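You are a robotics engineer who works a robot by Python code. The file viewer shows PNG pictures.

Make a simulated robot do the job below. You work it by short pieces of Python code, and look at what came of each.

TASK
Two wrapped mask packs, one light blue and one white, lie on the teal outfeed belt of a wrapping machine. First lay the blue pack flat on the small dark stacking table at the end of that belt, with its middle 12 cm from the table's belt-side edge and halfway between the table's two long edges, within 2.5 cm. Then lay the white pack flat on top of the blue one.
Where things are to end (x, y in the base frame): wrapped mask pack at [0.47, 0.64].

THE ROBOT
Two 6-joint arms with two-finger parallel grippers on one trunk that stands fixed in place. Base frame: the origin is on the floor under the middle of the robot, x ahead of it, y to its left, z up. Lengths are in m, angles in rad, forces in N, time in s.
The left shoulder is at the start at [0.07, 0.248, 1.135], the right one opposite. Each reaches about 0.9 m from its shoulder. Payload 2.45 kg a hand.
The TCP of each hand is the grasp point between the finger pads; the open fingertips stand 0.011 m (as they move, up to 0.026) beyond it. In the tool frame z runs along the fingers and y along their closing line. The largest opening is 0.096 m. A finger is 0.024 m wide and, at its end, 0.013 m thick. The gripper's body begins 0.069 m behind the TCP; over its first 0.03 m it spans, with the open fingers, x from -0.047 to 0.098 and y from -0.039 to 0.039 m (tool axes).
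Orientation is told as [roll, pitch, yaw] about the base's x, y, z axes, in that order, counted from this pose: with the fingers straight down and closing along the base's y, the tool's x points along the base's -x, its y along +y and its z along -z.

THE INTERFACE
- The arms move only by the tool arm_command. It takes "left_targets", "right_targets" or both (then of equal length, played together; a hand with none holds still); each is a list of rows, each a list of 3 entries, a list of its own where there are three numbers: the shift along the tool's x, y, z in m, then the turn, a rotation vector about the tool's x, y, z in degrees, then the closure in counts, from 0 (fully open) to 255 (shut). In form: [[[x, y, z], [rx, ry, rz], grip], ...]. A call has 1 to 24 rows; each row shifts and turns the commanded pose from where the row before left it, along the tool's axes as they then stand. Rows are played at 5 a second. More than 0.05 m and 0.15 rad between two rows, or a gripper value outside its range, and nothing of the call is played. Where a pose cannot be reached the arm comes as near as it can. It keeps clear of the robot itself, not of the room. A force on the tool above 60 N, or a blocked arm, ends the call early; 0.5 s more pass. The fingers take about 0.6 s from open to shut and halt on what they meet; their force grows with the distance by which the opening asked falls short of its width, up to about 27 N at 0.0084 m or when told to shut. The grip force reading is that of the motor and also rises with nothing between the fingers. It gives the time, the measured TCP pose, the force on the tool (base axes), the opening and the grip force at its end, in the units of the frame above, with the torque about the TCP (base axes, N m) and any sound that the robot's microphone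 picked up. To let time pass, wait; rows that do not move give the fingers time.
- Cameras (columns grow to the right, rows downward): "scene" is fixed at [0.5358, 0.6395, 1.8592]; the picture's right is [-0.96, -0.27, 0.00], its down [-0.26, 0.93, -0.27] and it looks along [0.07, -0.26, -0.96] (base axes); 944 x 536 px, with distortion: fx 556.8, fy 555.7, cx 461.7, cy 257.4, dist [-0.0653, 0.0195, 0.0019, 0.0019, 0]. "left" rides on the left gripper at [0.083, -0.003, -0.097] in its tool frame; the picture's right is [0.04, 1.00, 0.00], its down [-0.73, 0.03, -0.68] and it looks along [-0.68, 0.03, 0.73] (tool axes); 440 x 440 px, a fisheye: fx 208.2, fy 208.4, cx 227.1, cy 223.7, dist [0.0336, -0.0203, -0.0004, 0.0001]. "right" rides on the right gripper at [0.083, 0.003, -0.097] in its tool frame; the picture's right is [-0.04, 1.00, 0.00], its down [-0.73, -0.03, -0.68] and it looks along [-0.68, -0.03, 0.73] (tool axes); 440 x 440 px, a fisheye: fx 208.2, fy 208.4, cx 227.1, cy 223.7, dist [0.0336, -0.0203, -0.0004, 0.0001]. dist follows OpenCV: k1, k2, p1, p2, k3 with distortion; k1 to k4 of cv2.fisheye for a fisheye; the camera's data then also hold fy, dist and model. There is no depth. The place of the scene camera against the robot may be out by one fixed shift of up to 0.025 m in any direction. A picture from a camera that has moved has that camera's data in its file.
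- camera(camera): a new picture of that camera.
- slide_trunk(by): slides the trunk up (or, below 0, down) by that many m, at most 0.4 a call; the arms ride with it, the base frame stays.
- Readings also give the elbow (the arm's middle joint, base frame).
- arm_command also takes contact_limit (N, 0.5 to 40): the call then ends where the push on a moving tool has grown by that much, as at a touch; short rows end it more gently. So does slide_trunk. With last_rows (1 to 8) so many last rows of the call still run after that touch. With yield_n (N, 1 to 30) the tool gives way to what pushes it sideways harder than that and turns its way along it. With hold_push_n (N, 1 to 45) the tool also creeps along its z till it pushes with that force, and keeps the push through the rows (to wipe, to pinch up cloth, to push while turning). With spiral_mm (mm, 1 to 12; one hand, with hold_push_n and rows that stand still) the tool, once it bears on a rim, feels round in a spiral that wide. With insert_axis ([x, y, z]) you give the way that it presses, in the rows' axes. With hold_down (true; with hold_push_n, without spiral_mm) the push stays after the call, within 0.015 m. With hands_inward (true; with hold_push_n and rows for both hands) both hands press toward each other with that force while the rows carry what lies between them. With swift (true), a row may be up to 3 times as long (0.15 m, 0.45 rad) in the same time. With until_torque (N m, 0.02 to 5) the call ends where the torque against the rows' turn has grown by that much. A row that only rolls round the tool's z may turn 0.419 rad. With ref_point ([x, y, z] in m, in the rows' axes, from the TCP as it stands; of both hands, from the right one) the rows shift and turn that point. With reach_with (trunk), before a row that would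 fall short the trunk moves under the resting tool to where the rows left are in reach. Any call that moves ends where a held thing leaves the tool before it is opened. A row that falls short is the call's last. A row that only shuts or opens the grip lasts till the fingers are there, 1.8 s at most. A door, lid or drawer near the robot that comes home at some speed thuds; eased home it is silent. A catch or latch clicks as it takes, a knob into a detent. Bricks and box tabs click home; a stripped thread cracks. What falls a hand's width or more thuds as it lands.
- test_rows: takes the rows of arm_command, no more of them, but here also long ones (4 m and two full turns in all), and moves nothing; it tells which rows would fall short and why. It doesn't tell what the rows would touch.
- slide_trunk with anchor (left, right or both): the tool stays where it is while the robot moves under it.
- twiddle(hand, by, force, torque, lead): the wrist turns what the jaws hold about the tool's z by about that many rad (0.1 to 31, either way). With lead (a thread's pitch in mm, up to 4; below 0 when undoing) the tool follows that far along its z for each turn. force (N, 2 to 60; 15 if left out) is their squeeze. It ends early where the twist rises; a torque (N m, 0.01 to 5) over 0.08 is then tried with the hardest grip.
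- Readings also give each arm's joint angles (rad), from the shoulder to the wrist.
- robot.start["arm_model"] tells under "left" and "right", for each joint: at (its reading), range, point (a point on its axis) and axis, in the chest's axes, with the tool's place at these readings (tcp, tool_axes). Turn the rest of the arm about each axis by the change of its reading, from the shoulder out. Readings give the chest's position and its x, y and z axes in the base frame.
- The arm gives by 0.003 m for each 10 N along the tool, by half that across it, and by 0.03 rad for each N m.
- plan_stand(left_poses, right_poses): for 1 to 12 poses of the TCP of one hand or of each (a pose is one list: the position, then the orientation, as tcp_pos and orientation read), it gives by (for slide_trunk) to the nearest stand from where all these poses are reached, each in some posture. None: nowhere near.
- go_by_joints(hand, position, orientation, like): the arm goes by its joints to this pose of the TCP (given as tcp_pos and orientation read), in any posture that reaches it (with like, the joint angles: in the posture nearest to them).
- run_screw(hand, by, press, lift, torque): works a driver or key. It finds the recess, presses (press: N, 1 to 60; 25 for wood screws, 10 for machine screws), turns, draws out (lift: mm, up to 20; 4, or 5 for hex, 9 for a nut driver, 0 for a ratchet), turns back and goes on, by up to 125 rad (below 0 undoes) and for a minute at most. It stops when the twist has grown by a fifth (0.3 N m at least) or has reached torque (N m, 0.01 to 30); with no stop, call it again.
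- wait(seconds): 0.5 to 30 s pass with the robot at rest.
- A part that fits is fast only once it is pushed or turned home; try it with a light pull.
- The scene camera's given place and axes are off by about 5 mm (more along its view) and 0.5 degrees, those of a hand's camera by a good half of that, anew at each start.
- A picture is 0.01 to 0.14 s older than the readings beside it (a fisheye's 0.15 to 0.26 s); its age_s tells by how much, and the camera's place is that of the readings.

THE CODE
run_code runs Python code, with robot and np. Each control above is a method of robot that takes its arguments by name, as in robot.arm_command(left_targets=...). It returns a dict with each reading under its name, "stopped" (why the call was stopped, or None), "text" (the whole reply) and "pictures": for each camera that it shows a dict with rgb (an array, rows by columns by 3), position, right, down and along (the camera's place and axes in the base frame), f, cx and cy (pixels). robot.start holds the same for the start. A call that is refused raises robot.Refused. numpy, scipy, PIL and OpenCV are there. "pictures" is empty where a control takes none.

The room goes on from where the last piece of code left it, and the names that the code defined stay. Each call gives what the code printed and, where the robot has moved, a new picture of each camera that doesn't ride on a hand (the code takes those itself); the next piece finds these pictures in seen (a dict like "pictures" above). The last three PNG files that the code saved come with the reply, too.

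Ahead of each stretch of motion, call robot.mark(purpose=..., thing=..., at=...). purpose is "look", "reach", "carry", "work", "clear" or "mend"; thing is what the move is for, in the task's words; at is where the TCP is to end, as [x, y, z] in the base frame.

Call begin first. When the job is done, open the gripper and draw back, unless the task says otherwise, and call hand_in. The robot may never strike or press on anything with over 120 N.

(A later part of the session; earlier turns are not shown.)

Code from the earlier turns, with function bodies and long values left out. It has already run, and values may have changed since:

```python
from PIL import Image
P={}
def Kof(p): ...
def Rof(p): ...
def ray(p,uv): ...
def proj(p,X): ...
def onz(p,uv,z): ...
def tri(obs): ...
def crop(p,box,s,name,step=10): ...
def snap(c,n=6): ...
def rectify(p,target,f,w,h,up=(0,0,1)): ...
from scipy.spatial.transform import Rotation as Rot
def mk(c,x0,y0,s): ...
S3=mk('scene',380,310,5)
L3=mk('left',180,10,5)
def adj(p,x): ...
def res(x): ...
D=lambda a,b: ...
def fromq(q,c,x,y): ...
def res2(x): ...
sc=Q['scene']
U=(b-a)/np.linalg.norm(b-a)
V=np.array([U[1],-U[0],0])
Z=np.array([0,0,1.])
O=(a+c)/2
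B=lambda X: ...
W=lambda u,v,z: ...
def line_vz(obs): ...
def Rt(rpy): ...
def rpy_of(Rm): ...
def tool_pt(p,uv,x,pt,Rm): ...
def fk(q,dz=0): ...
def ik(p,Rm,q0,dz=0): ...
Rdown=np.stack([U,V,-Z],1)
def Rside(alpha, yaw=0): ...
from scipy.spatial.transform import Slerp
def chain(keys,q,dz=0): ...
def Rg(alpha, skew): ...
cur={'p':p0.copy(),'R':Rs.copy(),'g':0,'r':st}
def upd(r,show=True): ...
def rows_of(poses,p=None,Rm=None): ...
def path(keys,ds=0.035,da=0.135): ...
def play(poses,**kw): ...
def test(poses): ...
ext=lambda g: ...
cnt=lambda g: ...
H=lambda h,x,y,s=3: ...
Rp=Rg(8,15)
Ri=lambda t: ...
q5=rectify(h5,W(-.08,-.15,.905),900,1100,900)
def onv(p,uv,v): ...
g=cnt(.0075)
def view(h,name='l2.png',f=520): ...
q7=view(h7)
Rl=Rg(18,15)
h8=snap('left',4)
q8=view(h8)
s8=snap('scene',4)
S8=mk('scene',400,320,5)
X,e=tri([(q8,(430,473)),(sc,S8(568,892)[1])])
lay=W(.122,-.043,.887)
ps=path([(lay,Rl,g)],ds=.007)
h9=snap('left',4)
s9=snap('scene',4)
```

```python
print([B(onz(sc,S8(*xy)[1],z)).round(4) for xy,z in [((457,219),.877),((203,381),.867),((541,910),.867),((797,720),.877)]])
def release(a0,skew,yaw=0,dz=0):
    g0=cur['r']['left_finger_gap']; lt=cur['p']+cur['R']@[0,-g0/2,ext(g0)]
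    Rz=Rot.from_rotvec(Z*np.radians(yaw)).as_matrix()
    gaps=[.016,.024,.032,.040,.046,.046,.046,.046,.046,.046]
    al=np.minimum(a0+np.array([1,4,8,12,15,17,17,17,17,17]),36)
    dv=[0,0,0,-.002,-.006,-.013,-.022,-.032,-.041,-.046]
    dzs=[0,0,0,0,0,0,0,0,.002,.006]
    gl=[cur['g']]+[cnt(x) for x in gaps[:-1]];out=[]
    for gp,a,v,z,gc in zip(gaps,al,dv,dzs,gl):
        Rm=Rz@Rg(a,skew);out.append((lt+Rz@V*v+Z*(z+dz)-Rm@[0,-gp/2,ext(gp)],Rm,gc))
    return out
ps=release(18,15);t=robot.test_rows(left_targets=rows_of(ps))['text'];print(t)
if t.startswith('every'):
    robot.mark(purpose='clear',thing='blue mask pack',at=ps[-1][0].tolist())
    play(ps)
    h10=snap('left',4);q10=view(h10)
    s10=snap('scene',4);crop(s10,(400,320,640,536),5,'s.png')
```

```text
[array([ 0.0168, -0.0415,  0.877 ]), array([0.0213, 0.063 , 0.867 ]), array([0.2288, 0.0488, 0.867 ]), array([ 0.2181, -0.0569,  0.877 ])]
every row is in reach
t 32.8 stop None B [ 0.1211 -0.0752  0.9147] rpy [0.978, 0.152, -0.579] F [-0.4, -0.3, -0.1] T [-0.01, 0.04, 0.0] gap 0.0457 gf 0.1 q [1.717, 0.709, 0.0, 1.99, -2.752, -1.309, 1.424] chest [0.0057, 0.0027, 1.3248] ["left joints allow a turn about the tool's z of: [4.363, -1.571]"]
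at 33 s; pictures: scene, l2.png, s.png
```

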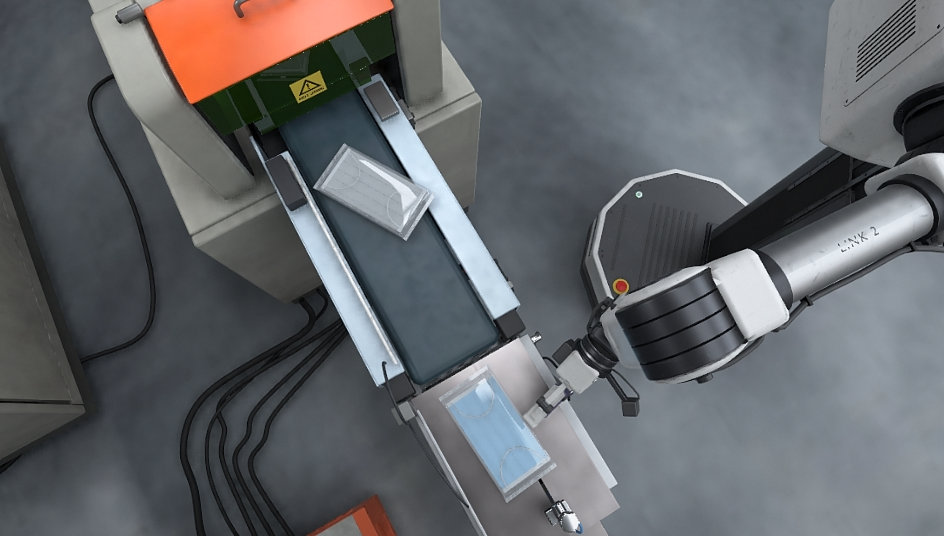

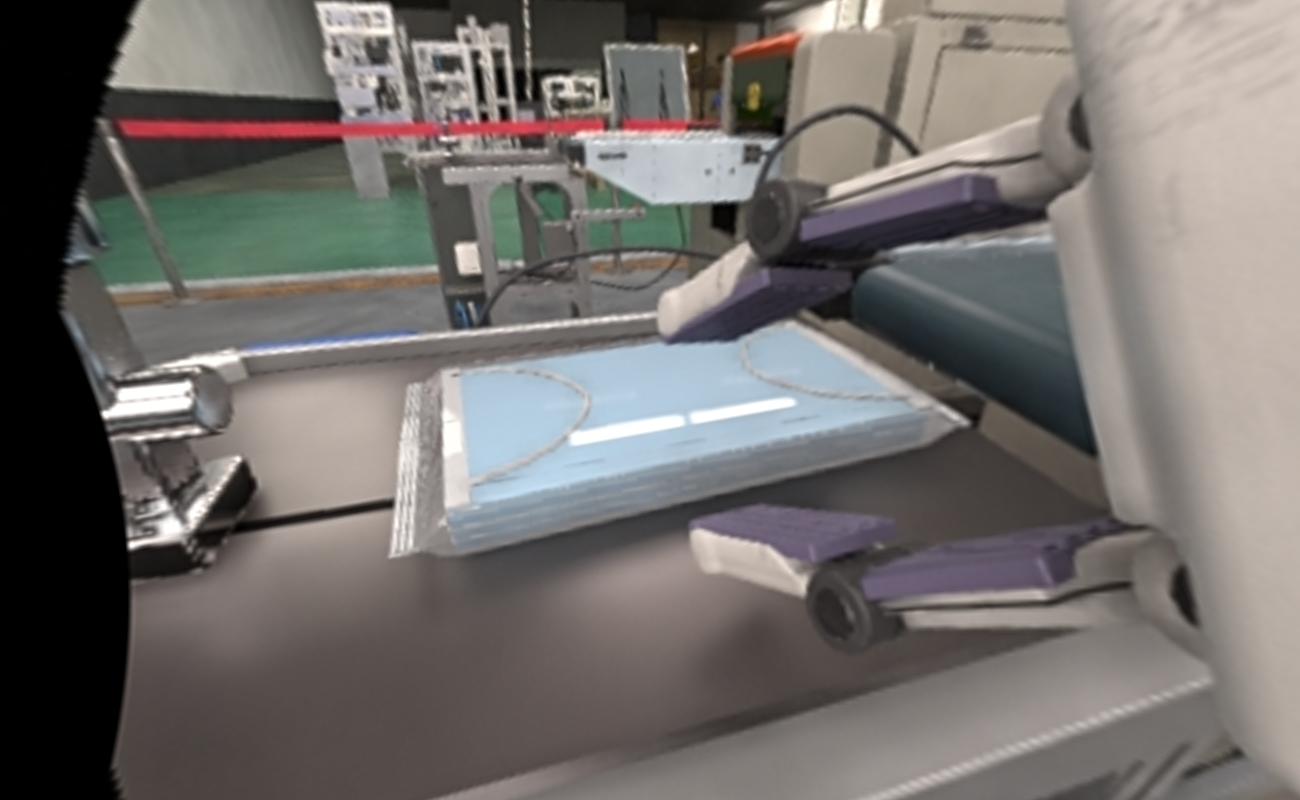

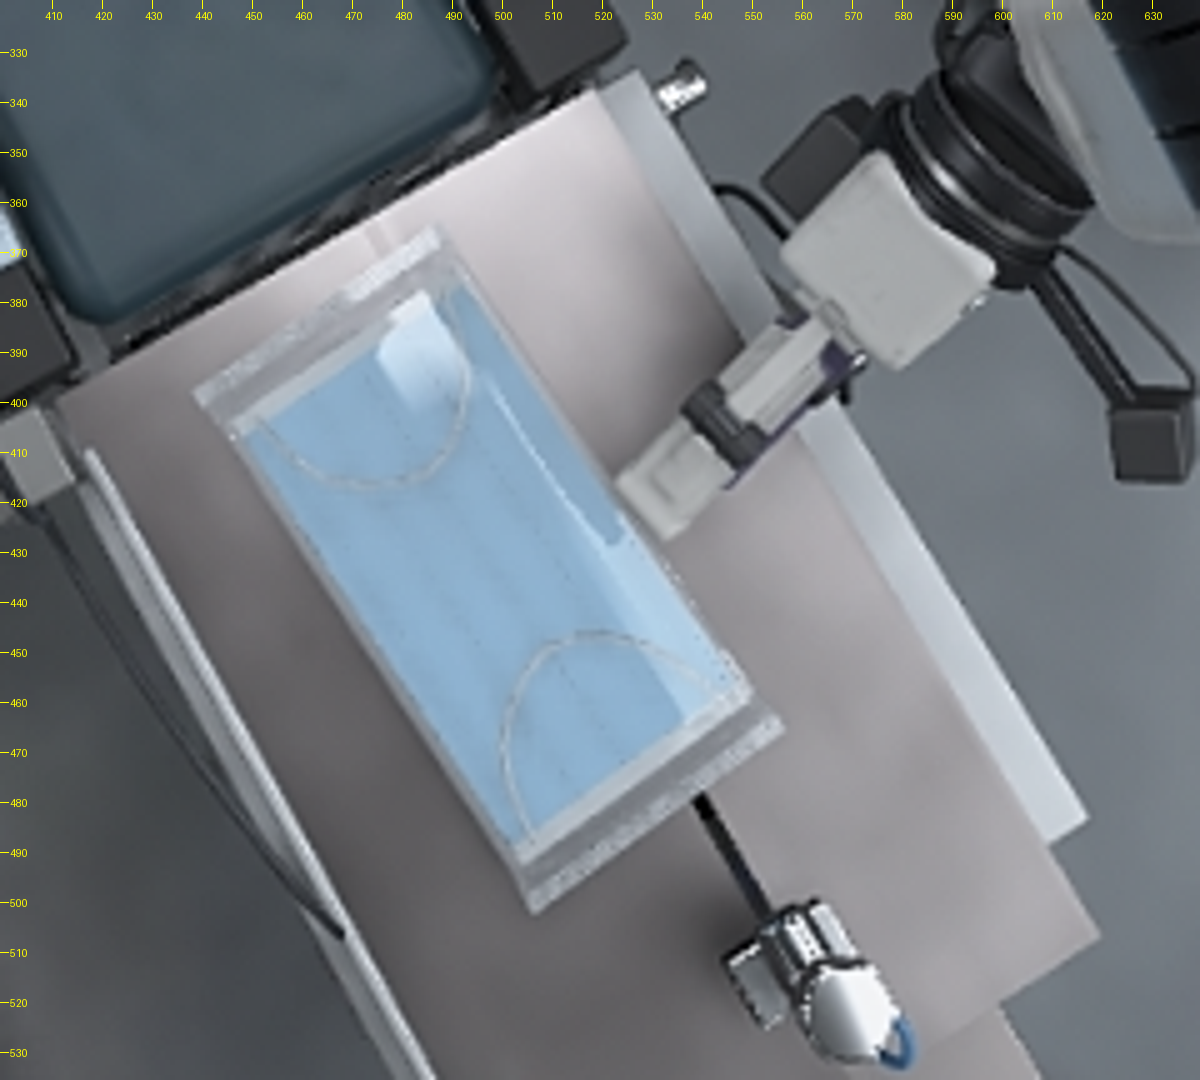

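```python
cb=np.array([B(onz(sc,S8(*xy)[1],.867)) for xy in [(437,223),(190,392),(533,916),(787,728)]]);print(cb.round(4),cb.mean(0),W(*cb.mean(0)))
ax=cb[2]+cb[3]-cb[0]-cb[1];print('yaw',np.degrees(np.arctan2(-ax[1],ax[0])))
for xy,s in [((389,557),(787,728)),((970,425),(437,223))]:
    X,e=tri([(q10,xy),(sc,S8(*s)[1])]);print(B(X).round(4),np.round(e,4))
Rtop=lambda yaw,tilt:Rside(90,yaw)@Rot.from_rotvec([0,-np.radians(tilt),0]).as_matrix()
Rw=Rtop(30,18);cpt=np.array([.012,0,.0243])
cw=W(-.351,-.014,.921); pw=cw-Rw@cpt; print(B(pw))
q=np.array(cur['r']['left_joint angles'])
tipw=W(-.172,-.144,.9095);pinw=tipw-Rp[:,2]*.026
chain([('mid',W(-.05,-.09,1.0),Rg(60,20)),('w',pw,Rw),('wd',W(-.162,-.12,.921)-Rtop(0,18)@cpt,Rtop(0,18)),('sw',W(-.175,-.205,.965),Ri(.78)),('pre',pinw-Rp[:,2]*.04,Rp),('pin',pinw,Rp)],q,.189)
sl2=Slerp([0,1],Rot.from_matrix([cur['R'],Rw]));Rj=lambda t:sl2(t).as_matrix()
ps=path([(W(.095,-.085,.965),Rj(.1),cur['g']),(W(-.05,-.07,1.0),Rj(.45),cnt(.05)),(B(pw)[0]*U+O+V*-.02+U*.04+Z*.99,Rj(.93),cnt(.05)),(pw+Z*.017,Rw,cnt(.05))],ds=.04);test(ps)
```

```text
[[ 0.0141 -0.0356  0.867 ]
 [ 0.0224  0.0688  0.867 ]
 [ 0.2291  0.0521  0.867 ]
 [ 0.2202 -0.0536  0.867 ]] [0.12145352 0.00790765 0.867     ] [0.4683708 0.6427208 0.867    ]
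yaw 4.813883639762116
[ 0.2206 -0.0536  0.8694] [0.0008 0.0008]
[ 0.0137 -0.036   0.8686] [0.0007 0.0007]
[-0.35438059 -0.01204822  0.94781888]
mid [ 2.05  0.27  0.    1.85 -1.71 -0.69  0.69] 0.0 elbow [0.41 0.35 1.47] wrist [0.5  0.33 1.17]
w [ 1.51  0.09 -0.    0.45  0.16 -0.77 -0.46] 0.0 elbow [0.44 0.28 1.27] wrist [0.73 0.31 1.14]
wd [ 1.96  0.38 -0.    1.63  0.69 -0.23 -1.82] 0.0 elbow [0.4  0.39 1.43] wrist [0.53 0.39 1.14]
sw [ 1.78 -0.4  -0.    1.86  4.49 -1.06 -4.66] 0.0 elbow [0.42 0.1  1.37] wrist [0.43 0.12 1.05]
pre [ 1.47 -0.37 -0.    1.51  4.55 -1.48 -4.72] 0.0 elbow [0.42 0.11 1.26] wrist [0.43 0.09 0.95]
pin [ 1.45 -0.28  0.    1.47  4.46 -1.47 -4.75] 0.0 elbow [0.43 0.15 1.25] wrist [0.45 0.13 0.94]
15 every row is in reach
at 33 s; pictures: scene
```

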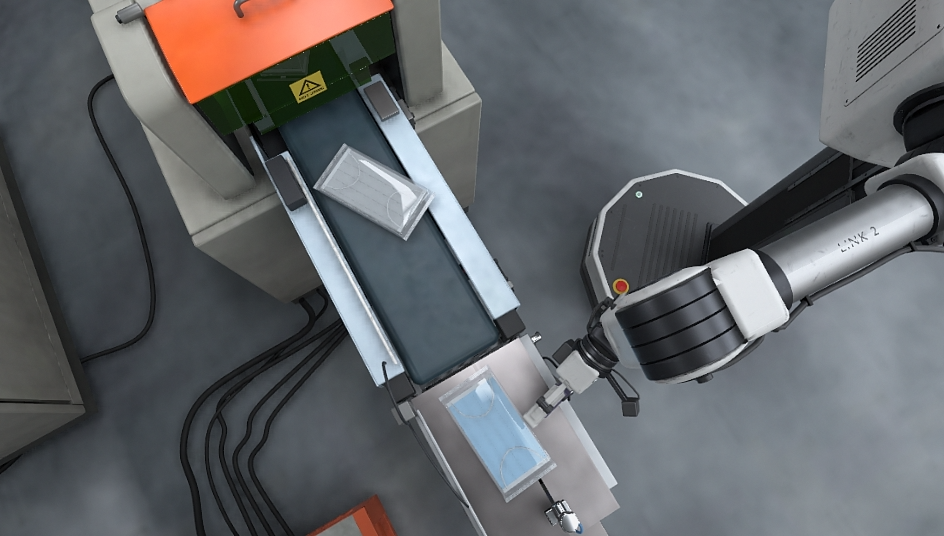

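```python
Rw=Rtop(30,20);pw=cw-Rw@cpt
sl2=Slerp([0,1],Rot.from_matrix([cur['R'],Rw]))
ps=path([(W(.10,-.085,.965),Rj(.1),cur['g']),(W(-.05,-.07,1.0),Rj(.45),cnt(.05)),(B(pw)[0]*U+O+V*-.02+U*.04+Z*.99,Rj(.93),cnt(.05)),(pw+Z*.017,Rw,cnt(.05))],ds=.04)
t=robot.test_rows(left_targets=rows_of(ps))['text'];print(t)
if t.startswith('every'):
    robot.mark(purpose='reach',thing='white mask pack',at=pw.tolist())
    play(ps)
    h11=snap('left',4);crop(h11,(0,0,440,440),3,'l.png',20)
```

```text
every row is in reach
t 36.8 stop None B [-0.3501 -0.0099  0.9659] rpy [-0.002, -0.344, -0.264] F [0.7, 0.2, 0.2] T [-0.01, -0.02, -0.03] gap 0.0488 gf 0.0 q [1.649, 0.101, 0.0, 0.709, 0.197, -0.621, -0.508] chest [0.0071, 0.0013, 1.325] ["left joints allow a turn about the tool's z of: [2.443, -3.491]"]
at 37 s; pictures: scene, l.png
```

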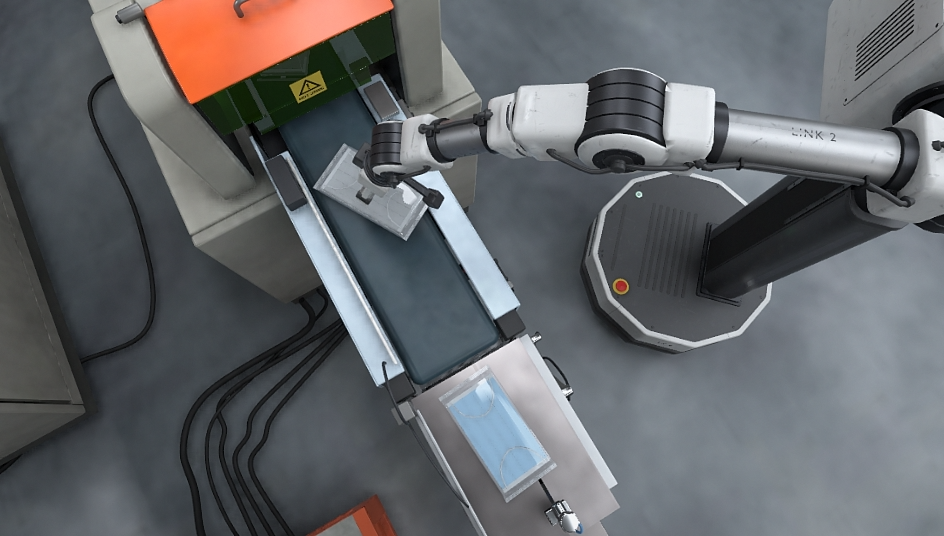

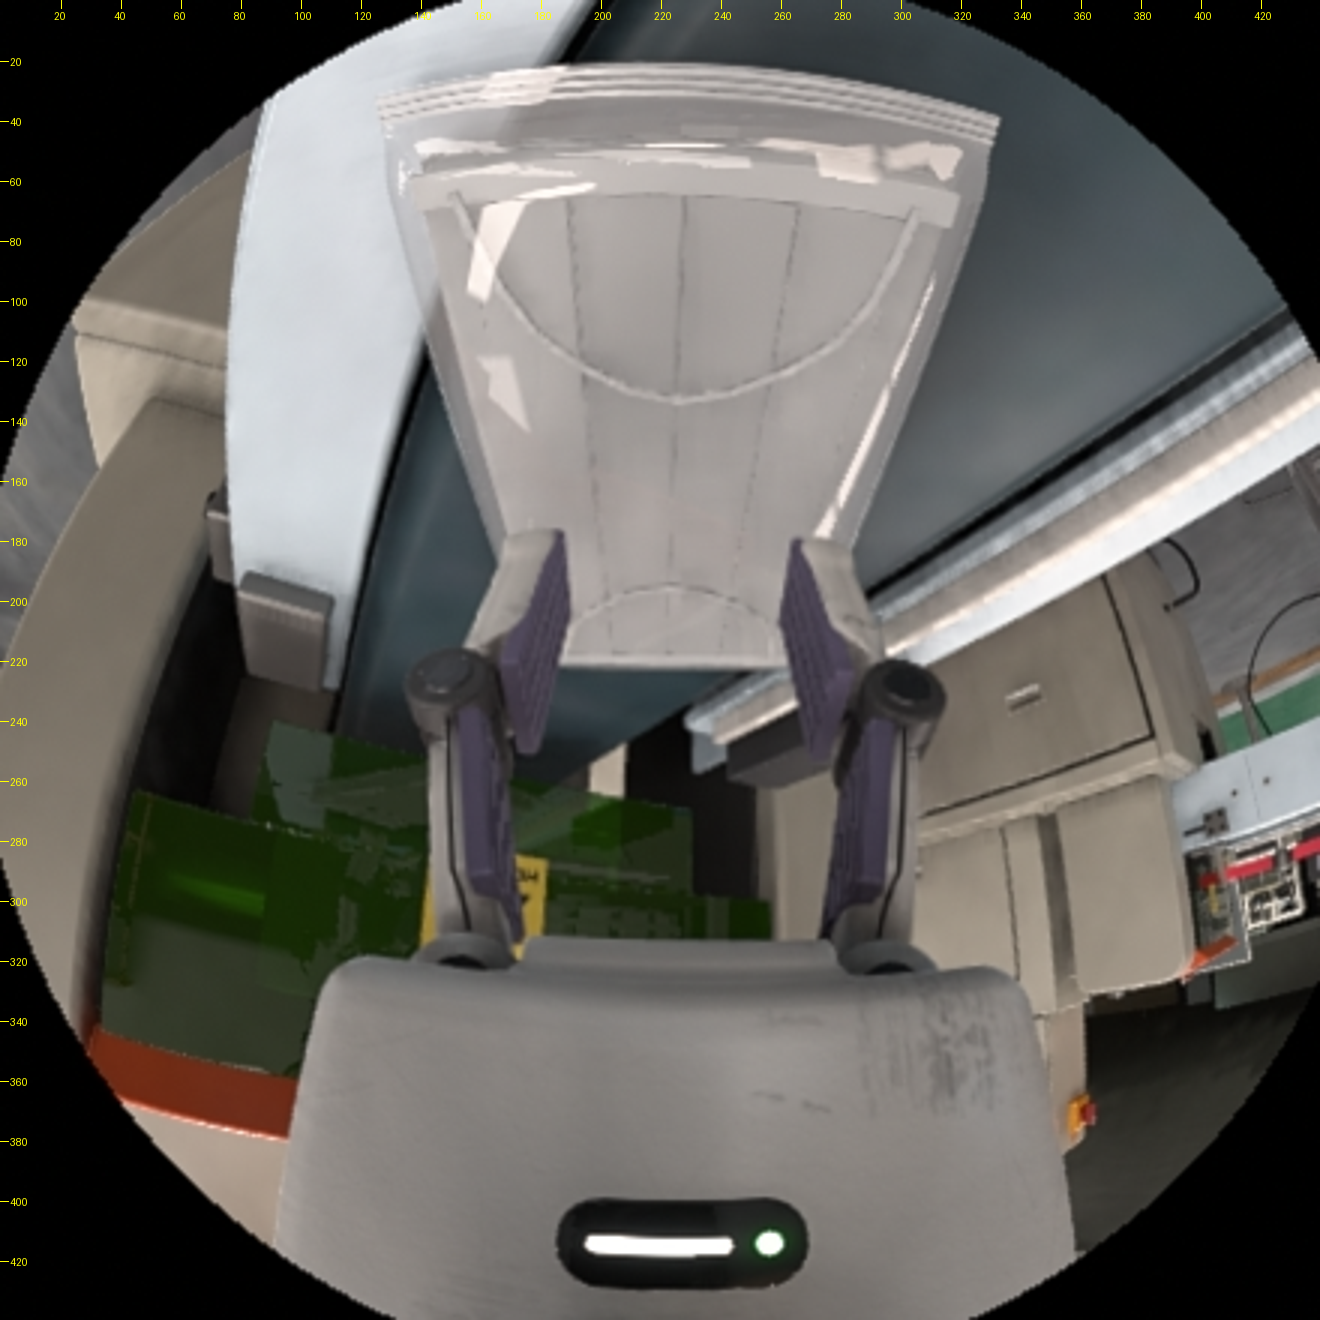

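```python
print(B(onz(*H(h11,376,97),.912)),B(onz(*H(h11,1001,118),.911)))
ps=[(pw+Z*z,Rw,cur['g']) for z in (.013,.008,.004,.001,-.001,-.003,-.005,-.007,-.009,-.011)]
r=play(ps,contact_limit=3.5)
if r['stopped']:
    c0=cur['p']+cur['R']@cpt;print(B(c0));zc=c0[2]
    c1=W(-.255,-.067,zc);R1=Rtop(8,7)
    n=12;w=np.minimum(np.minimum(np.arange(n)+1,n-np.arange(n))/2.5,1);ts=np.cumsum(w)/w.sum()
    ps=[(c0+(c1-c0)*t-Rtop(30-22*t,20-13*t)@cpt,Rtop(30-22*t,20-13*t),cur['g']) for t in ts]
    t=robot.test_rows(left_targets=rows_of(ps))['text'];print(t)
    if t.startswith('every'):
        robot.mark(purpose='work',thing='white mask pack',at=W(-.17,-.12,.944).tolist())
        play(ps,hold_push_n=4)
h12=snap('left',4);crop(h12,(0,0,440,440),3,'l.png',20)
```

```text
[-0.29388651 -0.10676119  0.912     ] [-0.23944205 -0.01432915  0.911     ]
t 39.1 stop stopped in row 9 (left hand): the force on the tool changed by as much as was asked; the commanded pose now lies on the row's line, as far along as the tool got B [-0.356  -0.0135  0.9442] rpy [0.001, -0.35, -0.264] F [-0.4, 0.6, 2.8] T [-0.01, 0.0, -0.02] gap 0.0493 gf 0.1 q [1.583, 0.087, 0.0, 0.637, 0.201, -0.618, -0.497] chest [0.0061, 0.0007, 1.3245] ["left joints allow a turn about the tool's z of: [2.443, -3.491]", "stopped in row 9 (left hand): the force on the tool changed by as much as was asked; the commanded pose now lies on the row's line, as far along as the tool got"]
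[-0.35345955 -0.01492719  0.91725848]
every row is in reach
t 41.9 stop None B [-0.2671 -0.0645  0.9387] rpy [0.007, -0.132, -0.658] F [3.5, 0.4, 8.3] T [-0.02, -0.1, -0.04] gap 0.0503 gf 2.4 q [1.765, 0.15, 0.0, 1.072, 0.113, -0.592, -0.897] chest [0.0056, 0.0014, 1.325] ["left joints allow a turn about the tool's z of: [2.094, -3.84]"]
at 42 s; pictures: scene, l.png
```

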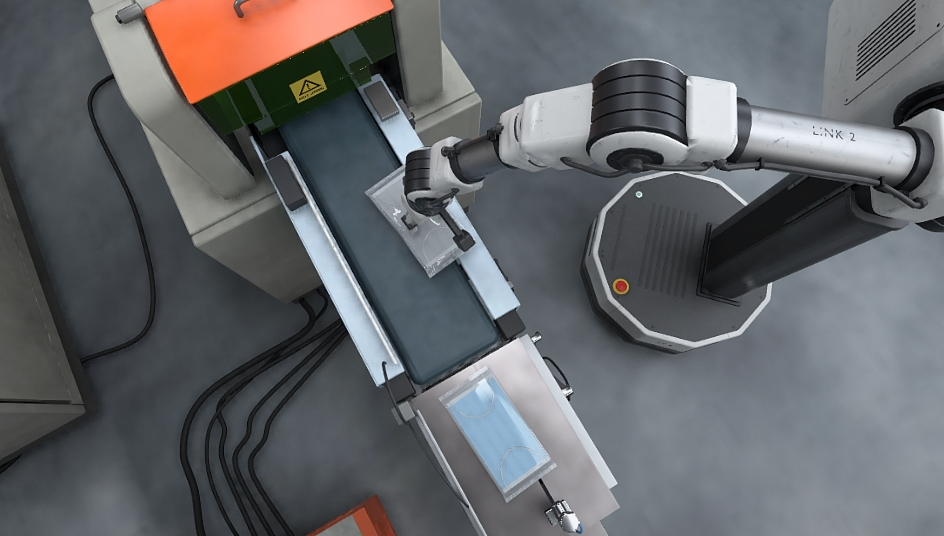

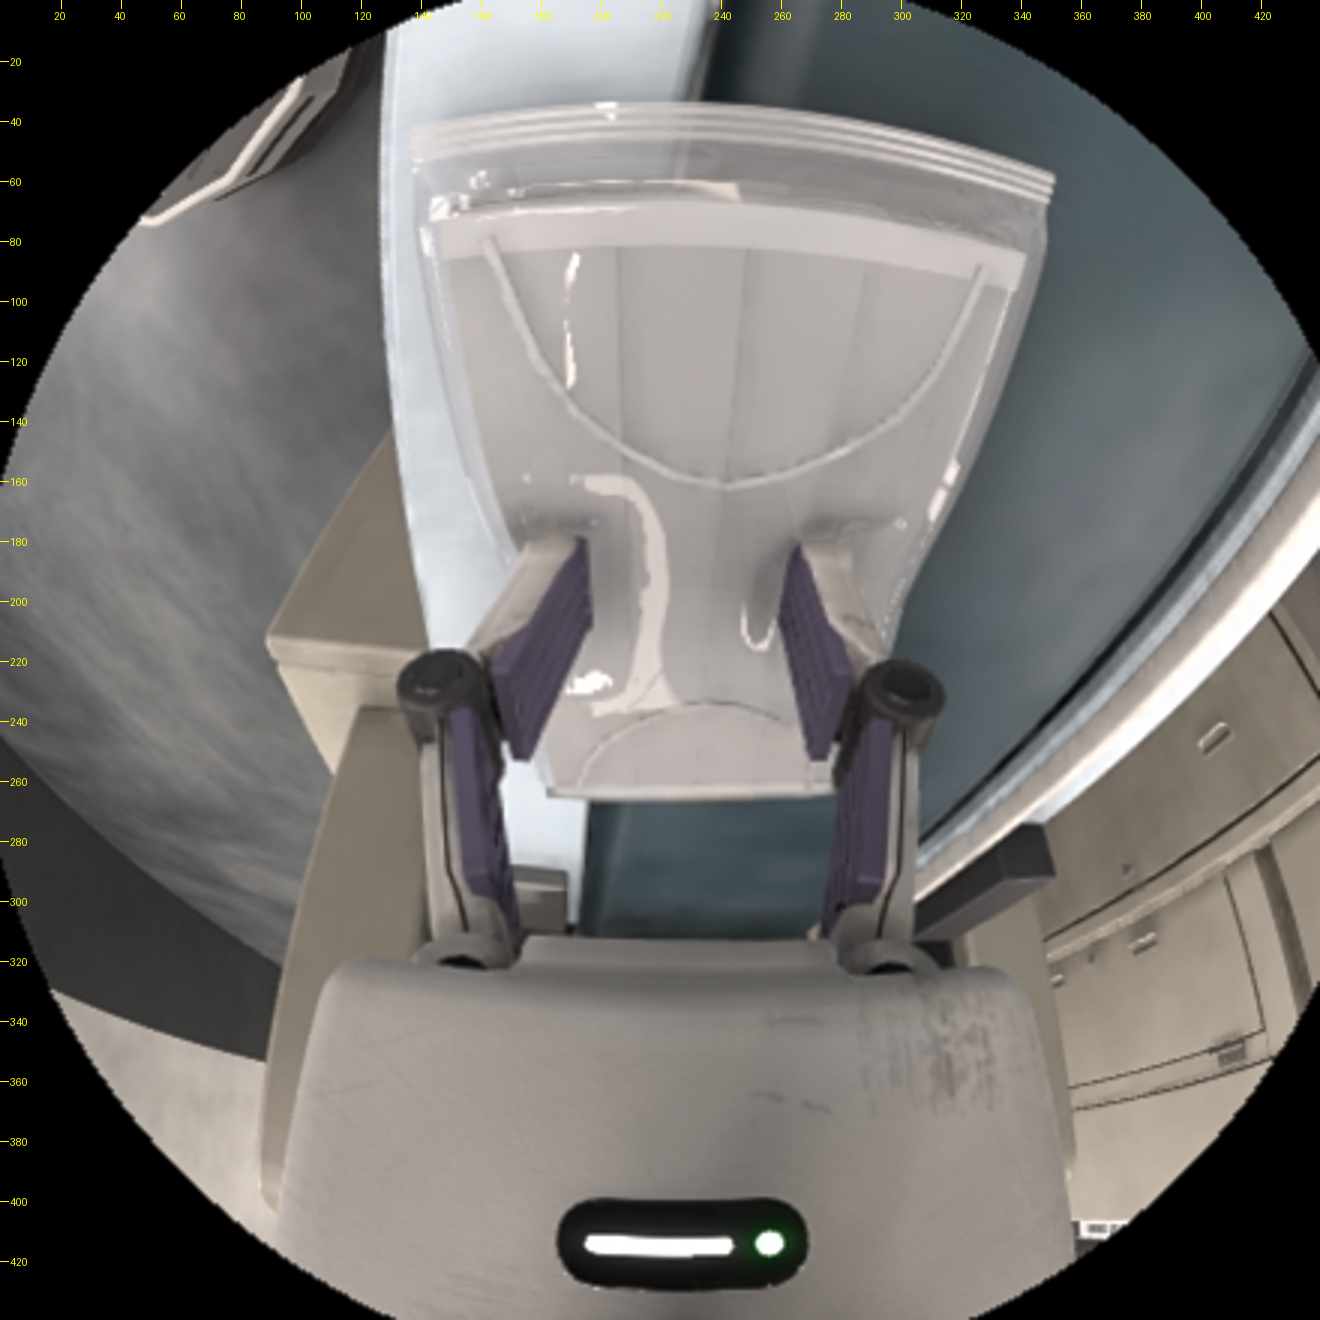

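```python
a_=B(onz(*H(h12,411,128),.914));b_=B(onz(*H(h12,1056,175),.914));print(a_,b_,np.linalg.norm(b_-a_))
e_=(b_-a_)[:2]/np.linalg.norm(b_-a_);axw=np.array([e_[1],-e_[0]]);cen=(a_+b_)[:2]/2-.1035*axw;print(cen,np.degrees(np.arctan2(-axw[1],axw[0])))
pe=B(cur['p'])[:2]+np.array([-.170,-.114])-cen;print(pe)
pe=W(*pe,.9445);pa=cur['p'].copy()
ps=[]
for t in ts:
    p=pa+(pe-pa)*t;p[2]=pa[2]+(pe[2]-pa[2])*min(1,t*2.5)
    ps.append((p,Rtop(7.6*(1-t),7.5*(1-t)),cur['g']))
t=robot.test_rows(left_targets=rows_of(ps))['text'];print(t)
if t.startswith('every'):
    robot.mark(purpose='work',thing='white mask pack',at=pe.tolist())
    play(ps,hold_push_n=3.5)
h13=snap('left',4);crop(h13,(0,0,440,440),3,'l.png',20)
s13=snap('scene',4);crop(s13,(400,170,560,330),7,'s.png')
```

```text
[-0.17573982 -0.12443275  0.914     ] [-0.1610597  -0.02082061  0.914     ] 0.1046469343230043
[-0.2708763  -0.05810745] 8.064189559939496
[-0.1662682  -0.12044173]
every row is in reach
t 44.9 stop None B [-0.1641 -0.1217  0.9423] rpy [-0.005, -0.001, -0.793] F [0.9, -1.0, 3.3] T [0.03, -0.1, -0.02] gap 0.0491 gf 1.1 q [1.936, 0.241, 0.0, 1.529, -0.213, -0.405, -0.822] chest [0.0057, 0.0019, 1.325] ["left joints allow a turn about the tool's z of: [2.094, -3.84]"]
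at 45 s; pictures: scene, l.png, s.png
```

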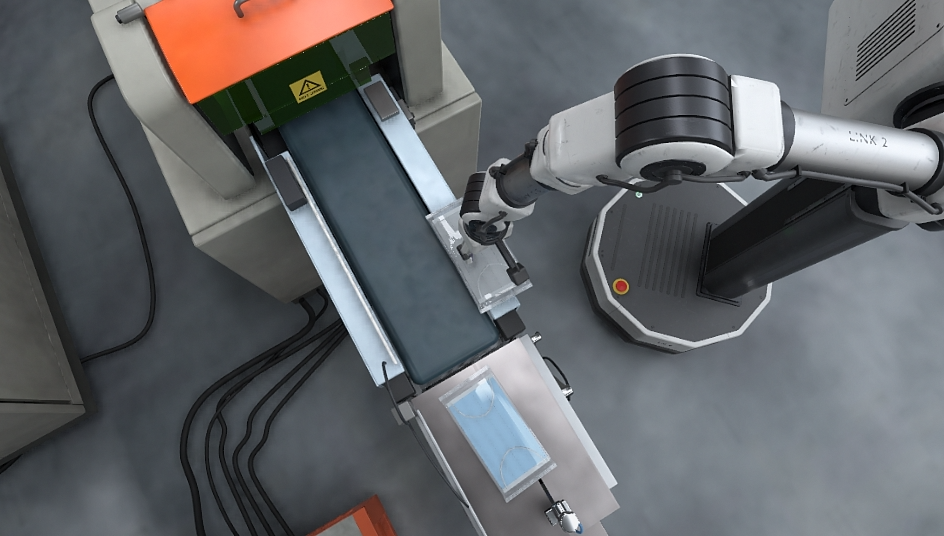

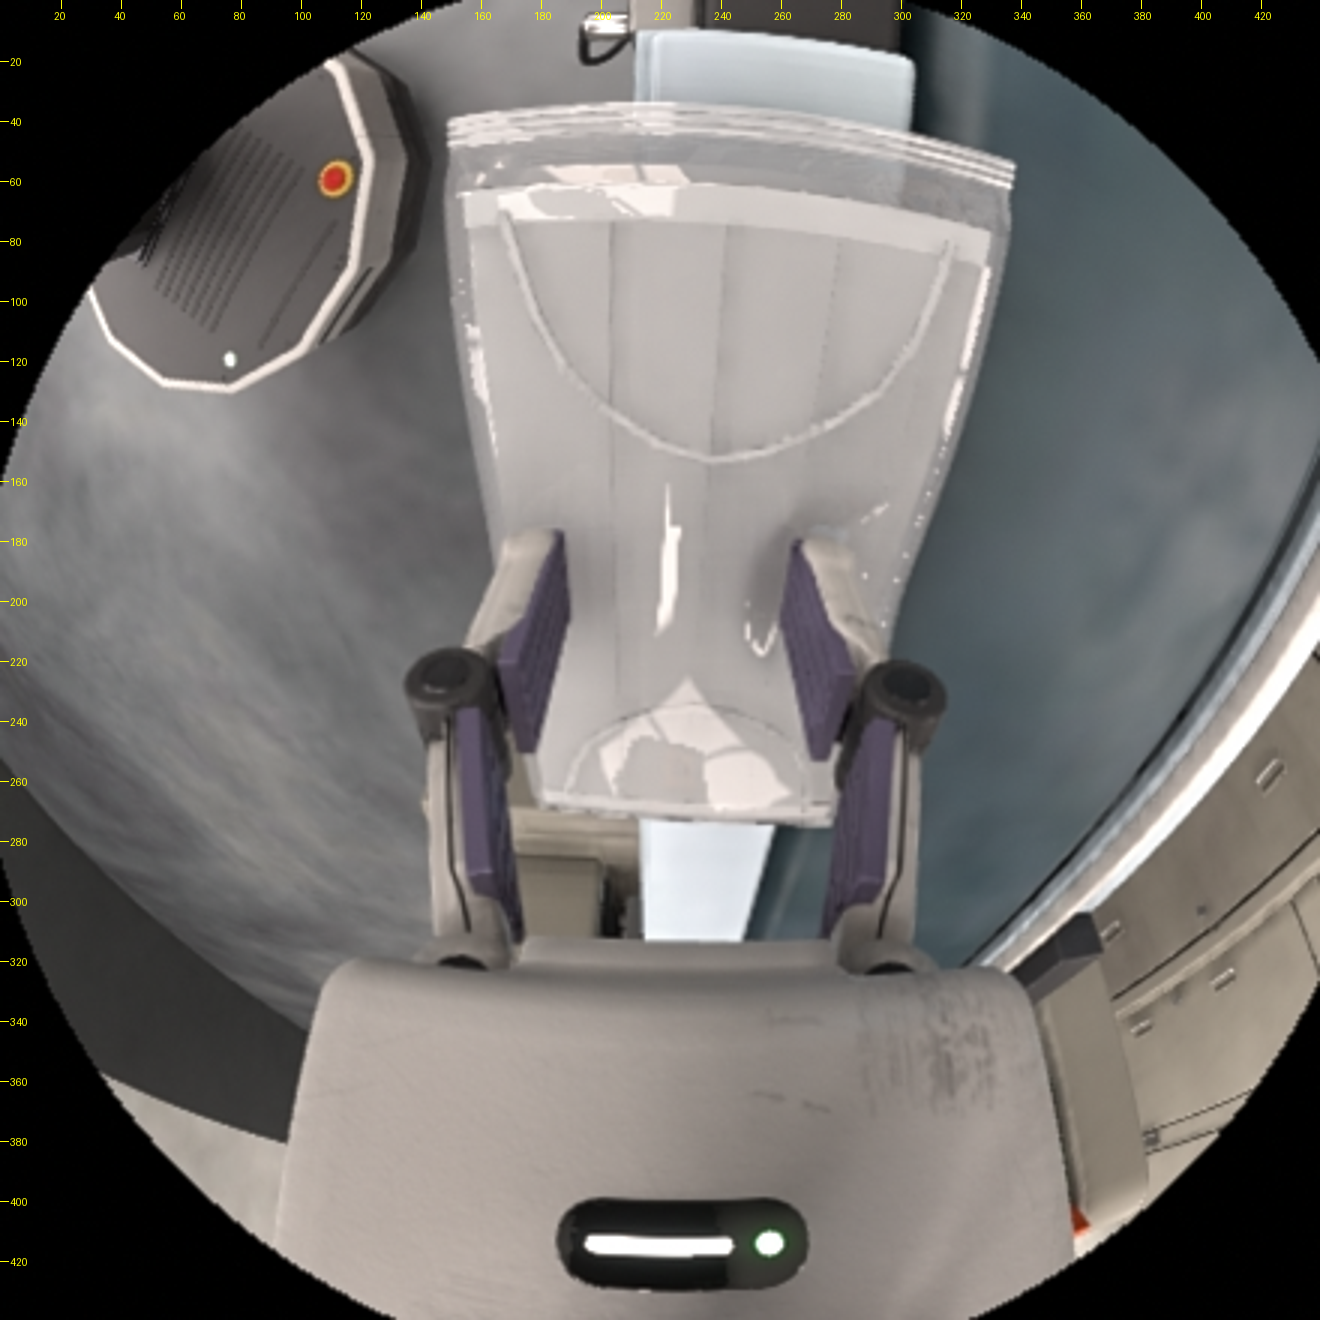

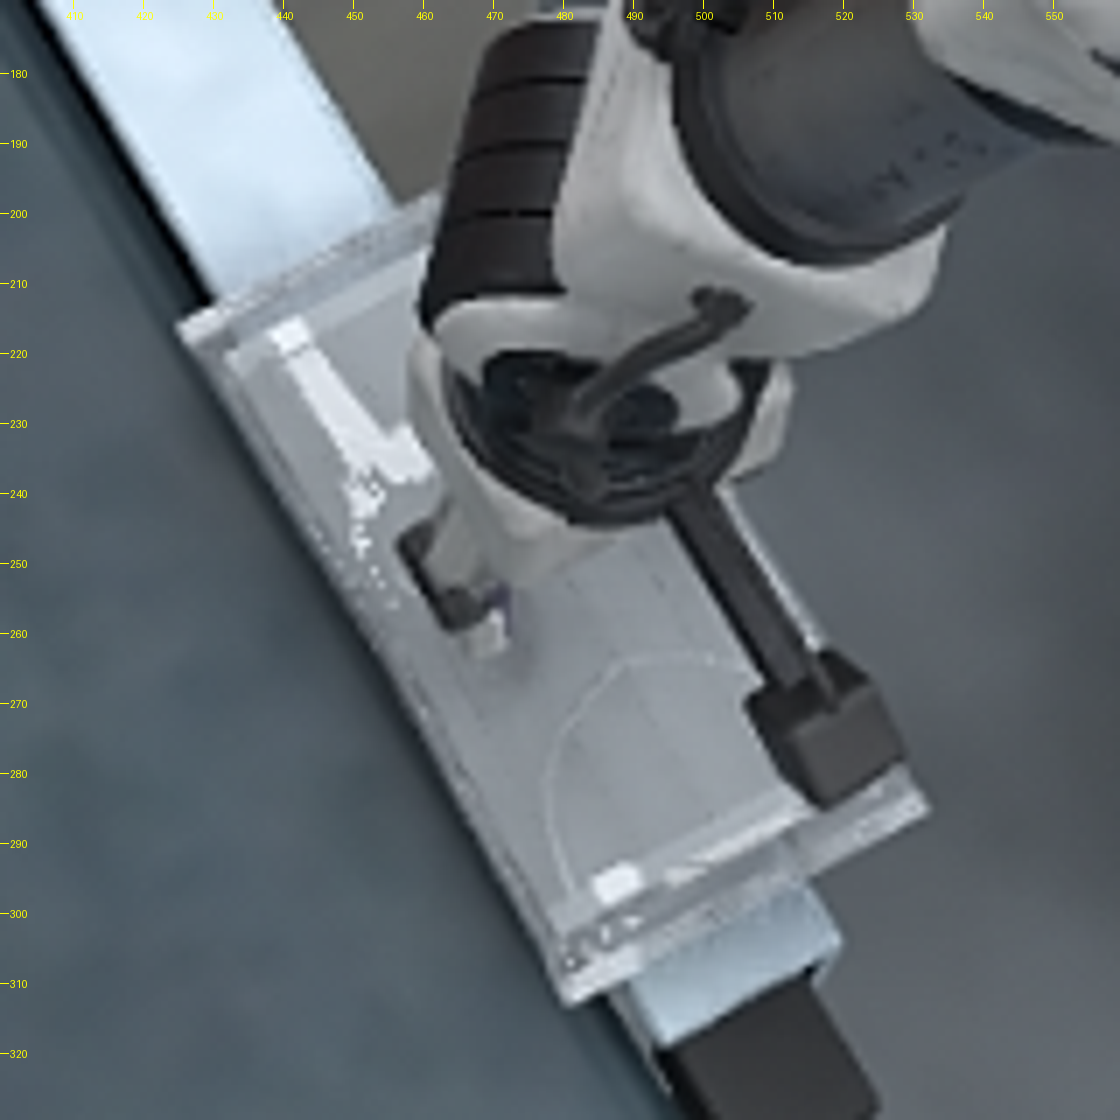

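```python
S13=mk('scene',400,170,7)
print([B(onz(sc,S13(*xy)[1],.912)).round(4) for xy in [(175,324),(568,1008),(932,808)]])
Rp=Rg(8,13);sl=Slerp([0,1],Rot.from_matrix([Rdown,Rp]))
tipw=W(-.166,-.1435,.9095);pinw=tipw-Rp[:,2]*.026;prew=pinw-Rp[:,2]*.042
ps=path([(W(-.164,-.124,.964),Ri(.03),cur['g']),(W(-.162,-.162,.985),Ri(.4),cnt(.048)),(W(-.165,-.203,.965),Ri(.78),cnt(.048)),(prew,Rp,cnt(.048))])
q=np.array(cur['r']['left_joint angles'])
for p,Rm,g_ in ps:
    q=ik(p,Rm,q,.189)[0];print(B(p+Rm@[0,-.037,.025]).round(3),B(p+Rm@[-.012,-.024,.025]).round(3),q.round(2))
t=robot.test_rows(left_targets=rows_of(ps))['text'];print(t)
```

```text
[array([-0.2694, -0.0666,  0.912 ]), array([-0.064 , -0.0657,  0.912 ]), array([-0.0632, -0.1706,  0.912 ])]
[-0.164 -0.159  0.932] [-0.176 -0.146  0.933] [ 1.97  0.23  0.    1.55 -0.27 -0.4  -0.76]
[-0.164 -0.162  0.941] [-0.176 -0.149  0.942] [ 2.01  0.21  0.    1.63 -0.48 -0.33 -0.52]
[-0.163 -0.166  0.945] [-0.175 -0.153  0.947] [ 2.04  0.16  0.    1.74 -1.01 -0.27  0.07]
[-0.162 -0.172  0.946] [-0.174 -0.159  0.95 ] [ 2.06  0.08  0.    1.83 -1.64 -0.31  0.78]
[-0.162 -0.177  0.945] [-0.173 -0.165  0.951] [ 2.05 -0.01  0.    1.91 -1.96 -0.43  1.21]
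[-0.161 -0.182  0.943] [-0.172 -0.17   0.95 ] [ 2.02 -0.1   0.    1.96 -2.05 -0.56  1.42]
[-0.16  -0.187  0.939] [-0.171 -0.177  0.947] [ 1.98 -0.19  0.    1.98 -2.06 -0.7   1.55]
[-0.159 -0.193  0.933] [-0.17  -0.183  0.942] [ 1.92 -0.28  0.    1.98 -2.01 -0.84  1.63]
[-0.159 -0.197  0.926] [-0.171 -0.188  0.937] [ 1.84 -0.34  0.    1.95 -1.93 -0.97  1.68]
[-0.163 -0.197  0.919] [-0.174 -0.189  0.93 ] [ 1.76 -0.38  0.    1.88 -1.86 -1.12  1.68]
[-0.168 -0.195  0.904] [-0.179 -0.189  0.916] [ 1.64 -0.39 -0.    1.77 -1.8  -1.28  1.66]
[-0.173 -0.192  0.887] [-0.184 -0.187  0.9  ] [ 1.53 -0.38 -0.    1.64 -1.78 -1.42  1.63]
[-0.176 -0.19   0.879] [-0.187 -0.186  0.891] [ 1.47 -0.37 -0.    1.56 -1.78 -1.49  1.61]
every row is in reach
at 45 s; pictures: scene
```

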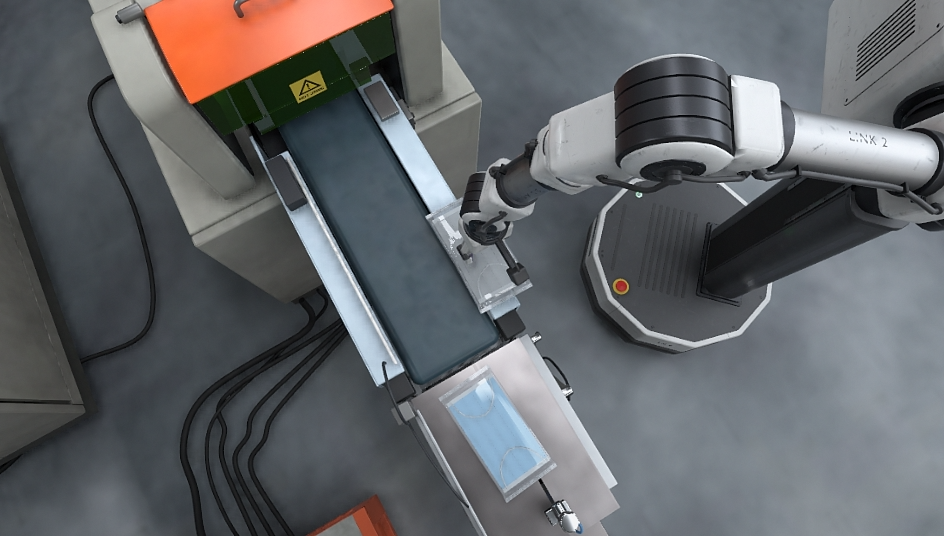

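```python
ps=path([(W(-.164,-.124,.964),Ri(.03),cur['g']),(W(-.158,-.163,.985),Ri(.4),cnt(.048)),(W(-.157,-.205,.965),Ri(.78),cnt(.048)),(prew+U*.004,Rp,cnt(.048))])
t=robot.test_rows(left_targets=rows_of(ps))['text'];print(t)
if t.startswith('every'):
    robot.mark(purpose='reach',thing='white mask pack',at=pinw.tolist())
    play(ps)
h14=snap('left',4)
q14=rectify(h14,W(-.165,-.15,.905),900,1100,900);Image.fromarray(q14['rgb']).save('l2.png')
s14=snap('scene',4);crop(s14,(400,170,560,330),7,'s.png')
```

```text
every row is in reach
t 48.6 stop None B [-0.1788 -0.2057  0.9173] rpy [1.434, 0.037, -0.562] F [-0.7, 0.3, -0.5] T [0.01, 0.01, -0.01] gap 0.0489 gf 0.0 q [1.475, -0.363, 0.0, 1.574, -1.775, -1.487, 1.623] chest [0.0058, 0.0009, 1.325] ["left joints allow a turn about the tool's z of: [4.538, -1.396]"]
at 49 s; pictures: scene, l2.png, s.png
```

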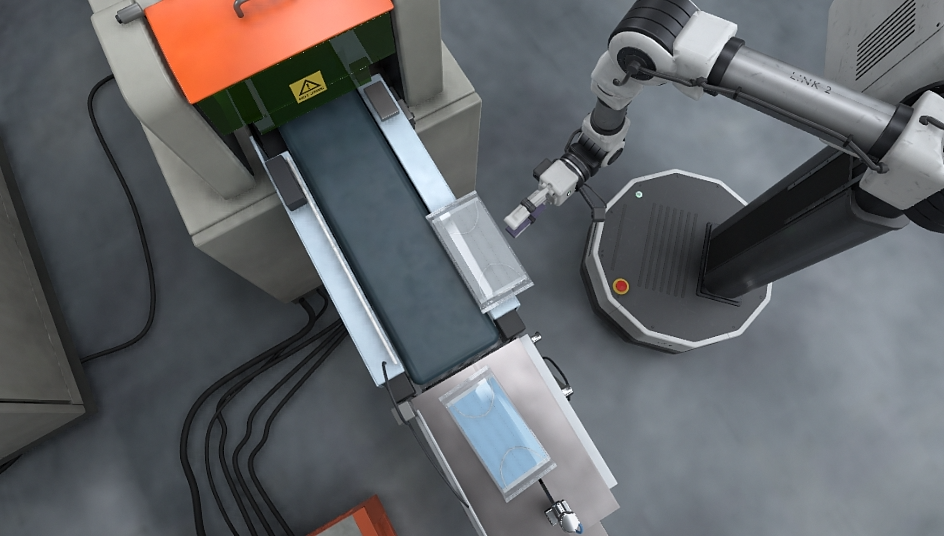

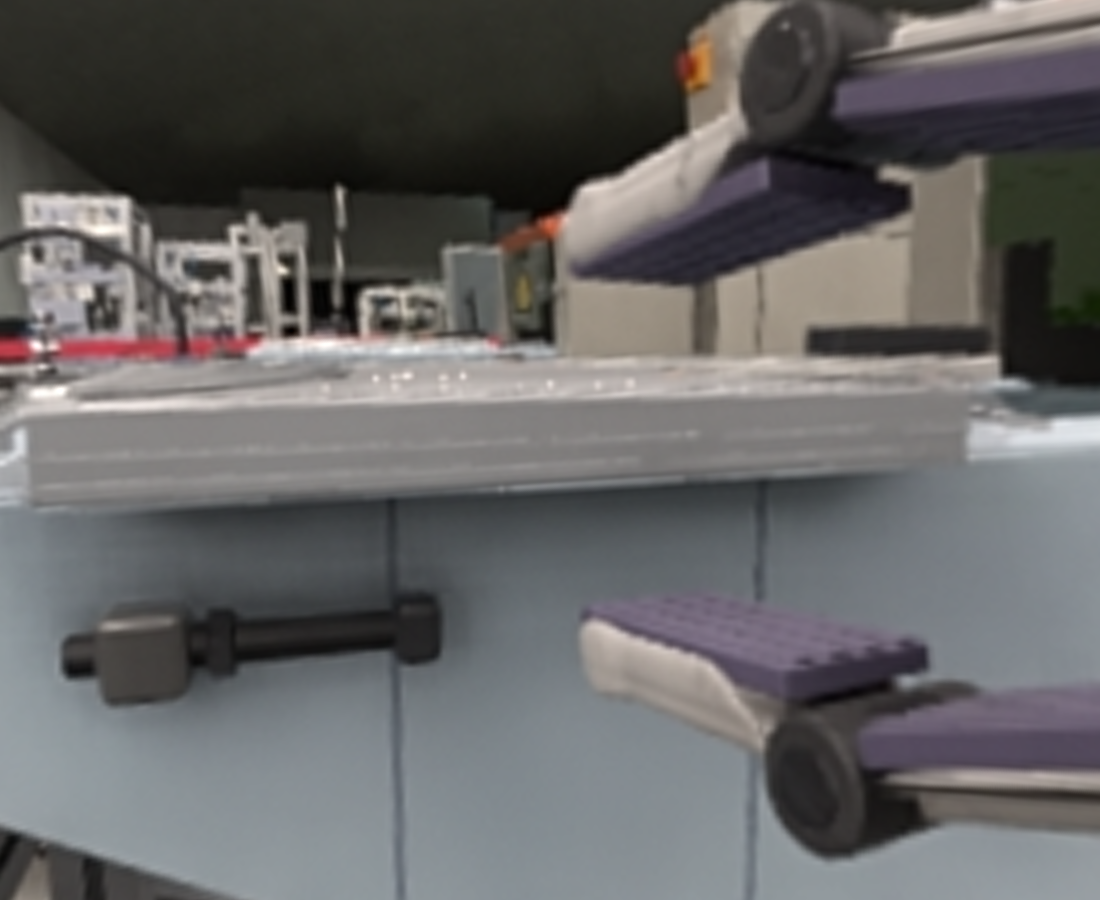

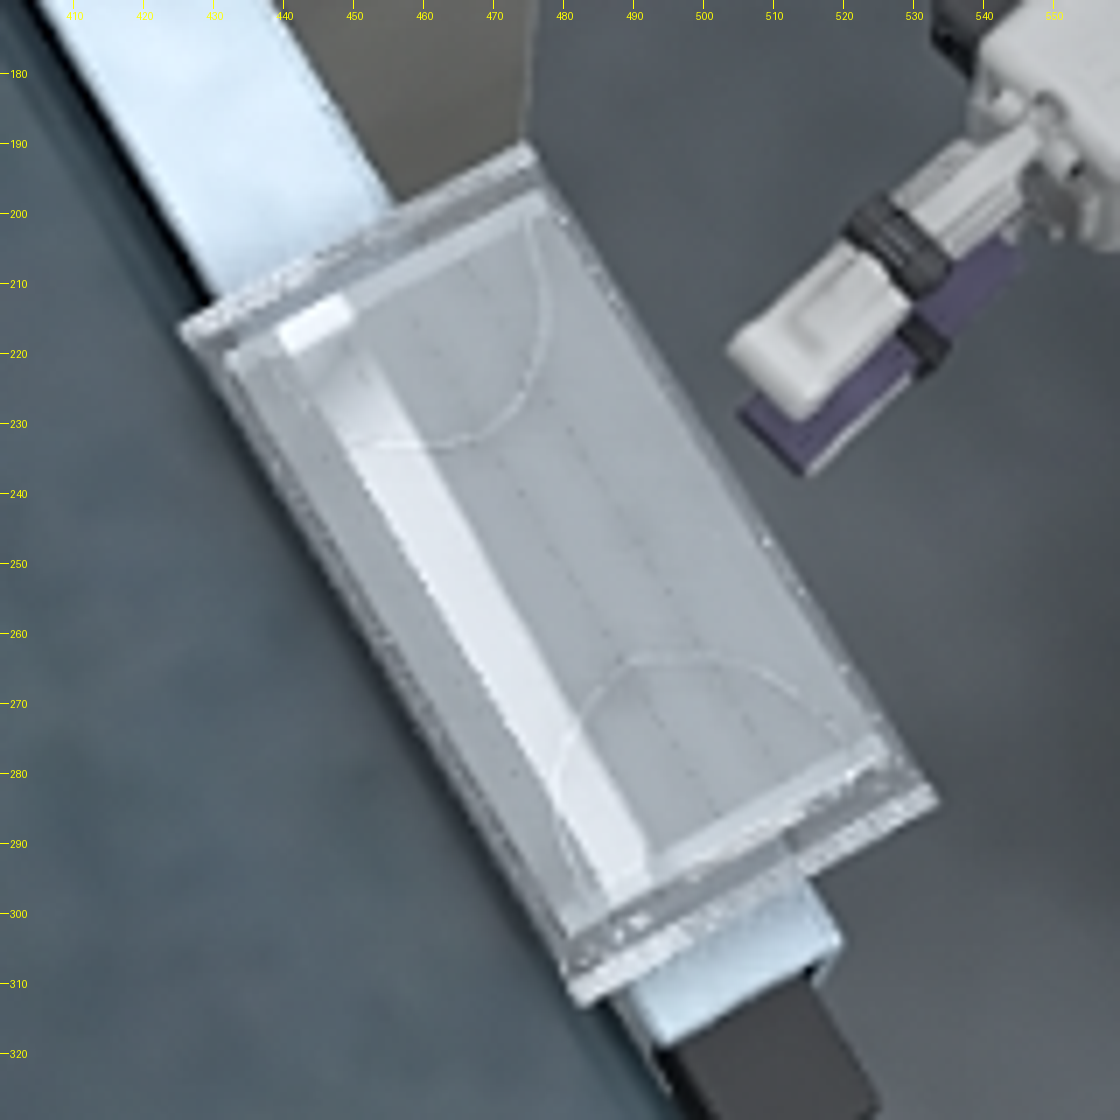

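```python
cwh=np.array([B(onz(sc,S13(*xy)[1],z)) for xy,z in [((527,138),.909),((178,326),.912),((582,1010),.912),((941,801),.909)]]);print(cwh.round(4),cwh.mean(0))
ax=cwh[2]+cwh[3]-cwh[0]-cwh[1];print('yaw',np.degrees(np.arctan2(-ax[1],ax[0])))
for n,xy,v in [('top',(560,400),-.165),('bot',(560,488),-.165),('bolt',(441,610),-.146)]: print(n,B(onv(q14,xy,v)).round(4))
tipw=W(-.167,-.146,.9085);pin=tipw-Rp[:,2]*.026
hz=Rp[:,2]*[1,1,0];hz/=np.linalg.norm(hz)
robot.mark(purpose='reach',thing='white mask pack',at=pin.tolist())
ps=[(pin-hz*.031+Z*.003,Rp,cnt(.048)),(pin-hz*.022+Z*.001,Rp,cnt(.044)),(pin-hz*.013,Rp,cnt(.04)),(pin-hz*.006,Rp,cnt(.036)),(pin-hz*.001,Rp,cnt(.032)),(pin,Rp,cnt(.028)),(pin,Rp,cnt(.021)),(pin,Rp,cnt(.014)),(pin,Rp,cnt(.0075))]
play(ps)
h15=snap('left',4);q15=view(h15)
s15=snap('scene',4);crop(s15,(400,170,560,330),7,'s.png')
```

```text
[[-0.2709 -0.1728  0.909 ]
 [-0.2685 -0.067   0.912 ]
 [-0.0619 -0.0685  0.912 ]
 [-0.064  -0.1743  0.909 ]] [-0.16631762 -0.12062599  0.9105    ]
yaw 0.41174142702488153
top [-0.1628 -0.165   0.916 ]
bot [-0.1628 -0.165   0.9001]
bolt [-0.1436 -0.146   0.8731]
t 50.9 stop None B [-0.1726 -0.1734  0.9119] rpy [1.434, 0.038, -0.566] F [-0.7, -0.1, 1.7] T [0.06, 0.01, 0.03] gap 0.0084 gf 7.2 q [1.463, -0.279, 0.0, 1.532, -1.859, -1.485, 1.592] chest [0.0057, 0.001, 1.325] ["left joints allow a turn about the tool's z of: [4.538, -1.396]"]
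at 52 s; pictures: scene, l2.png, s.png
```

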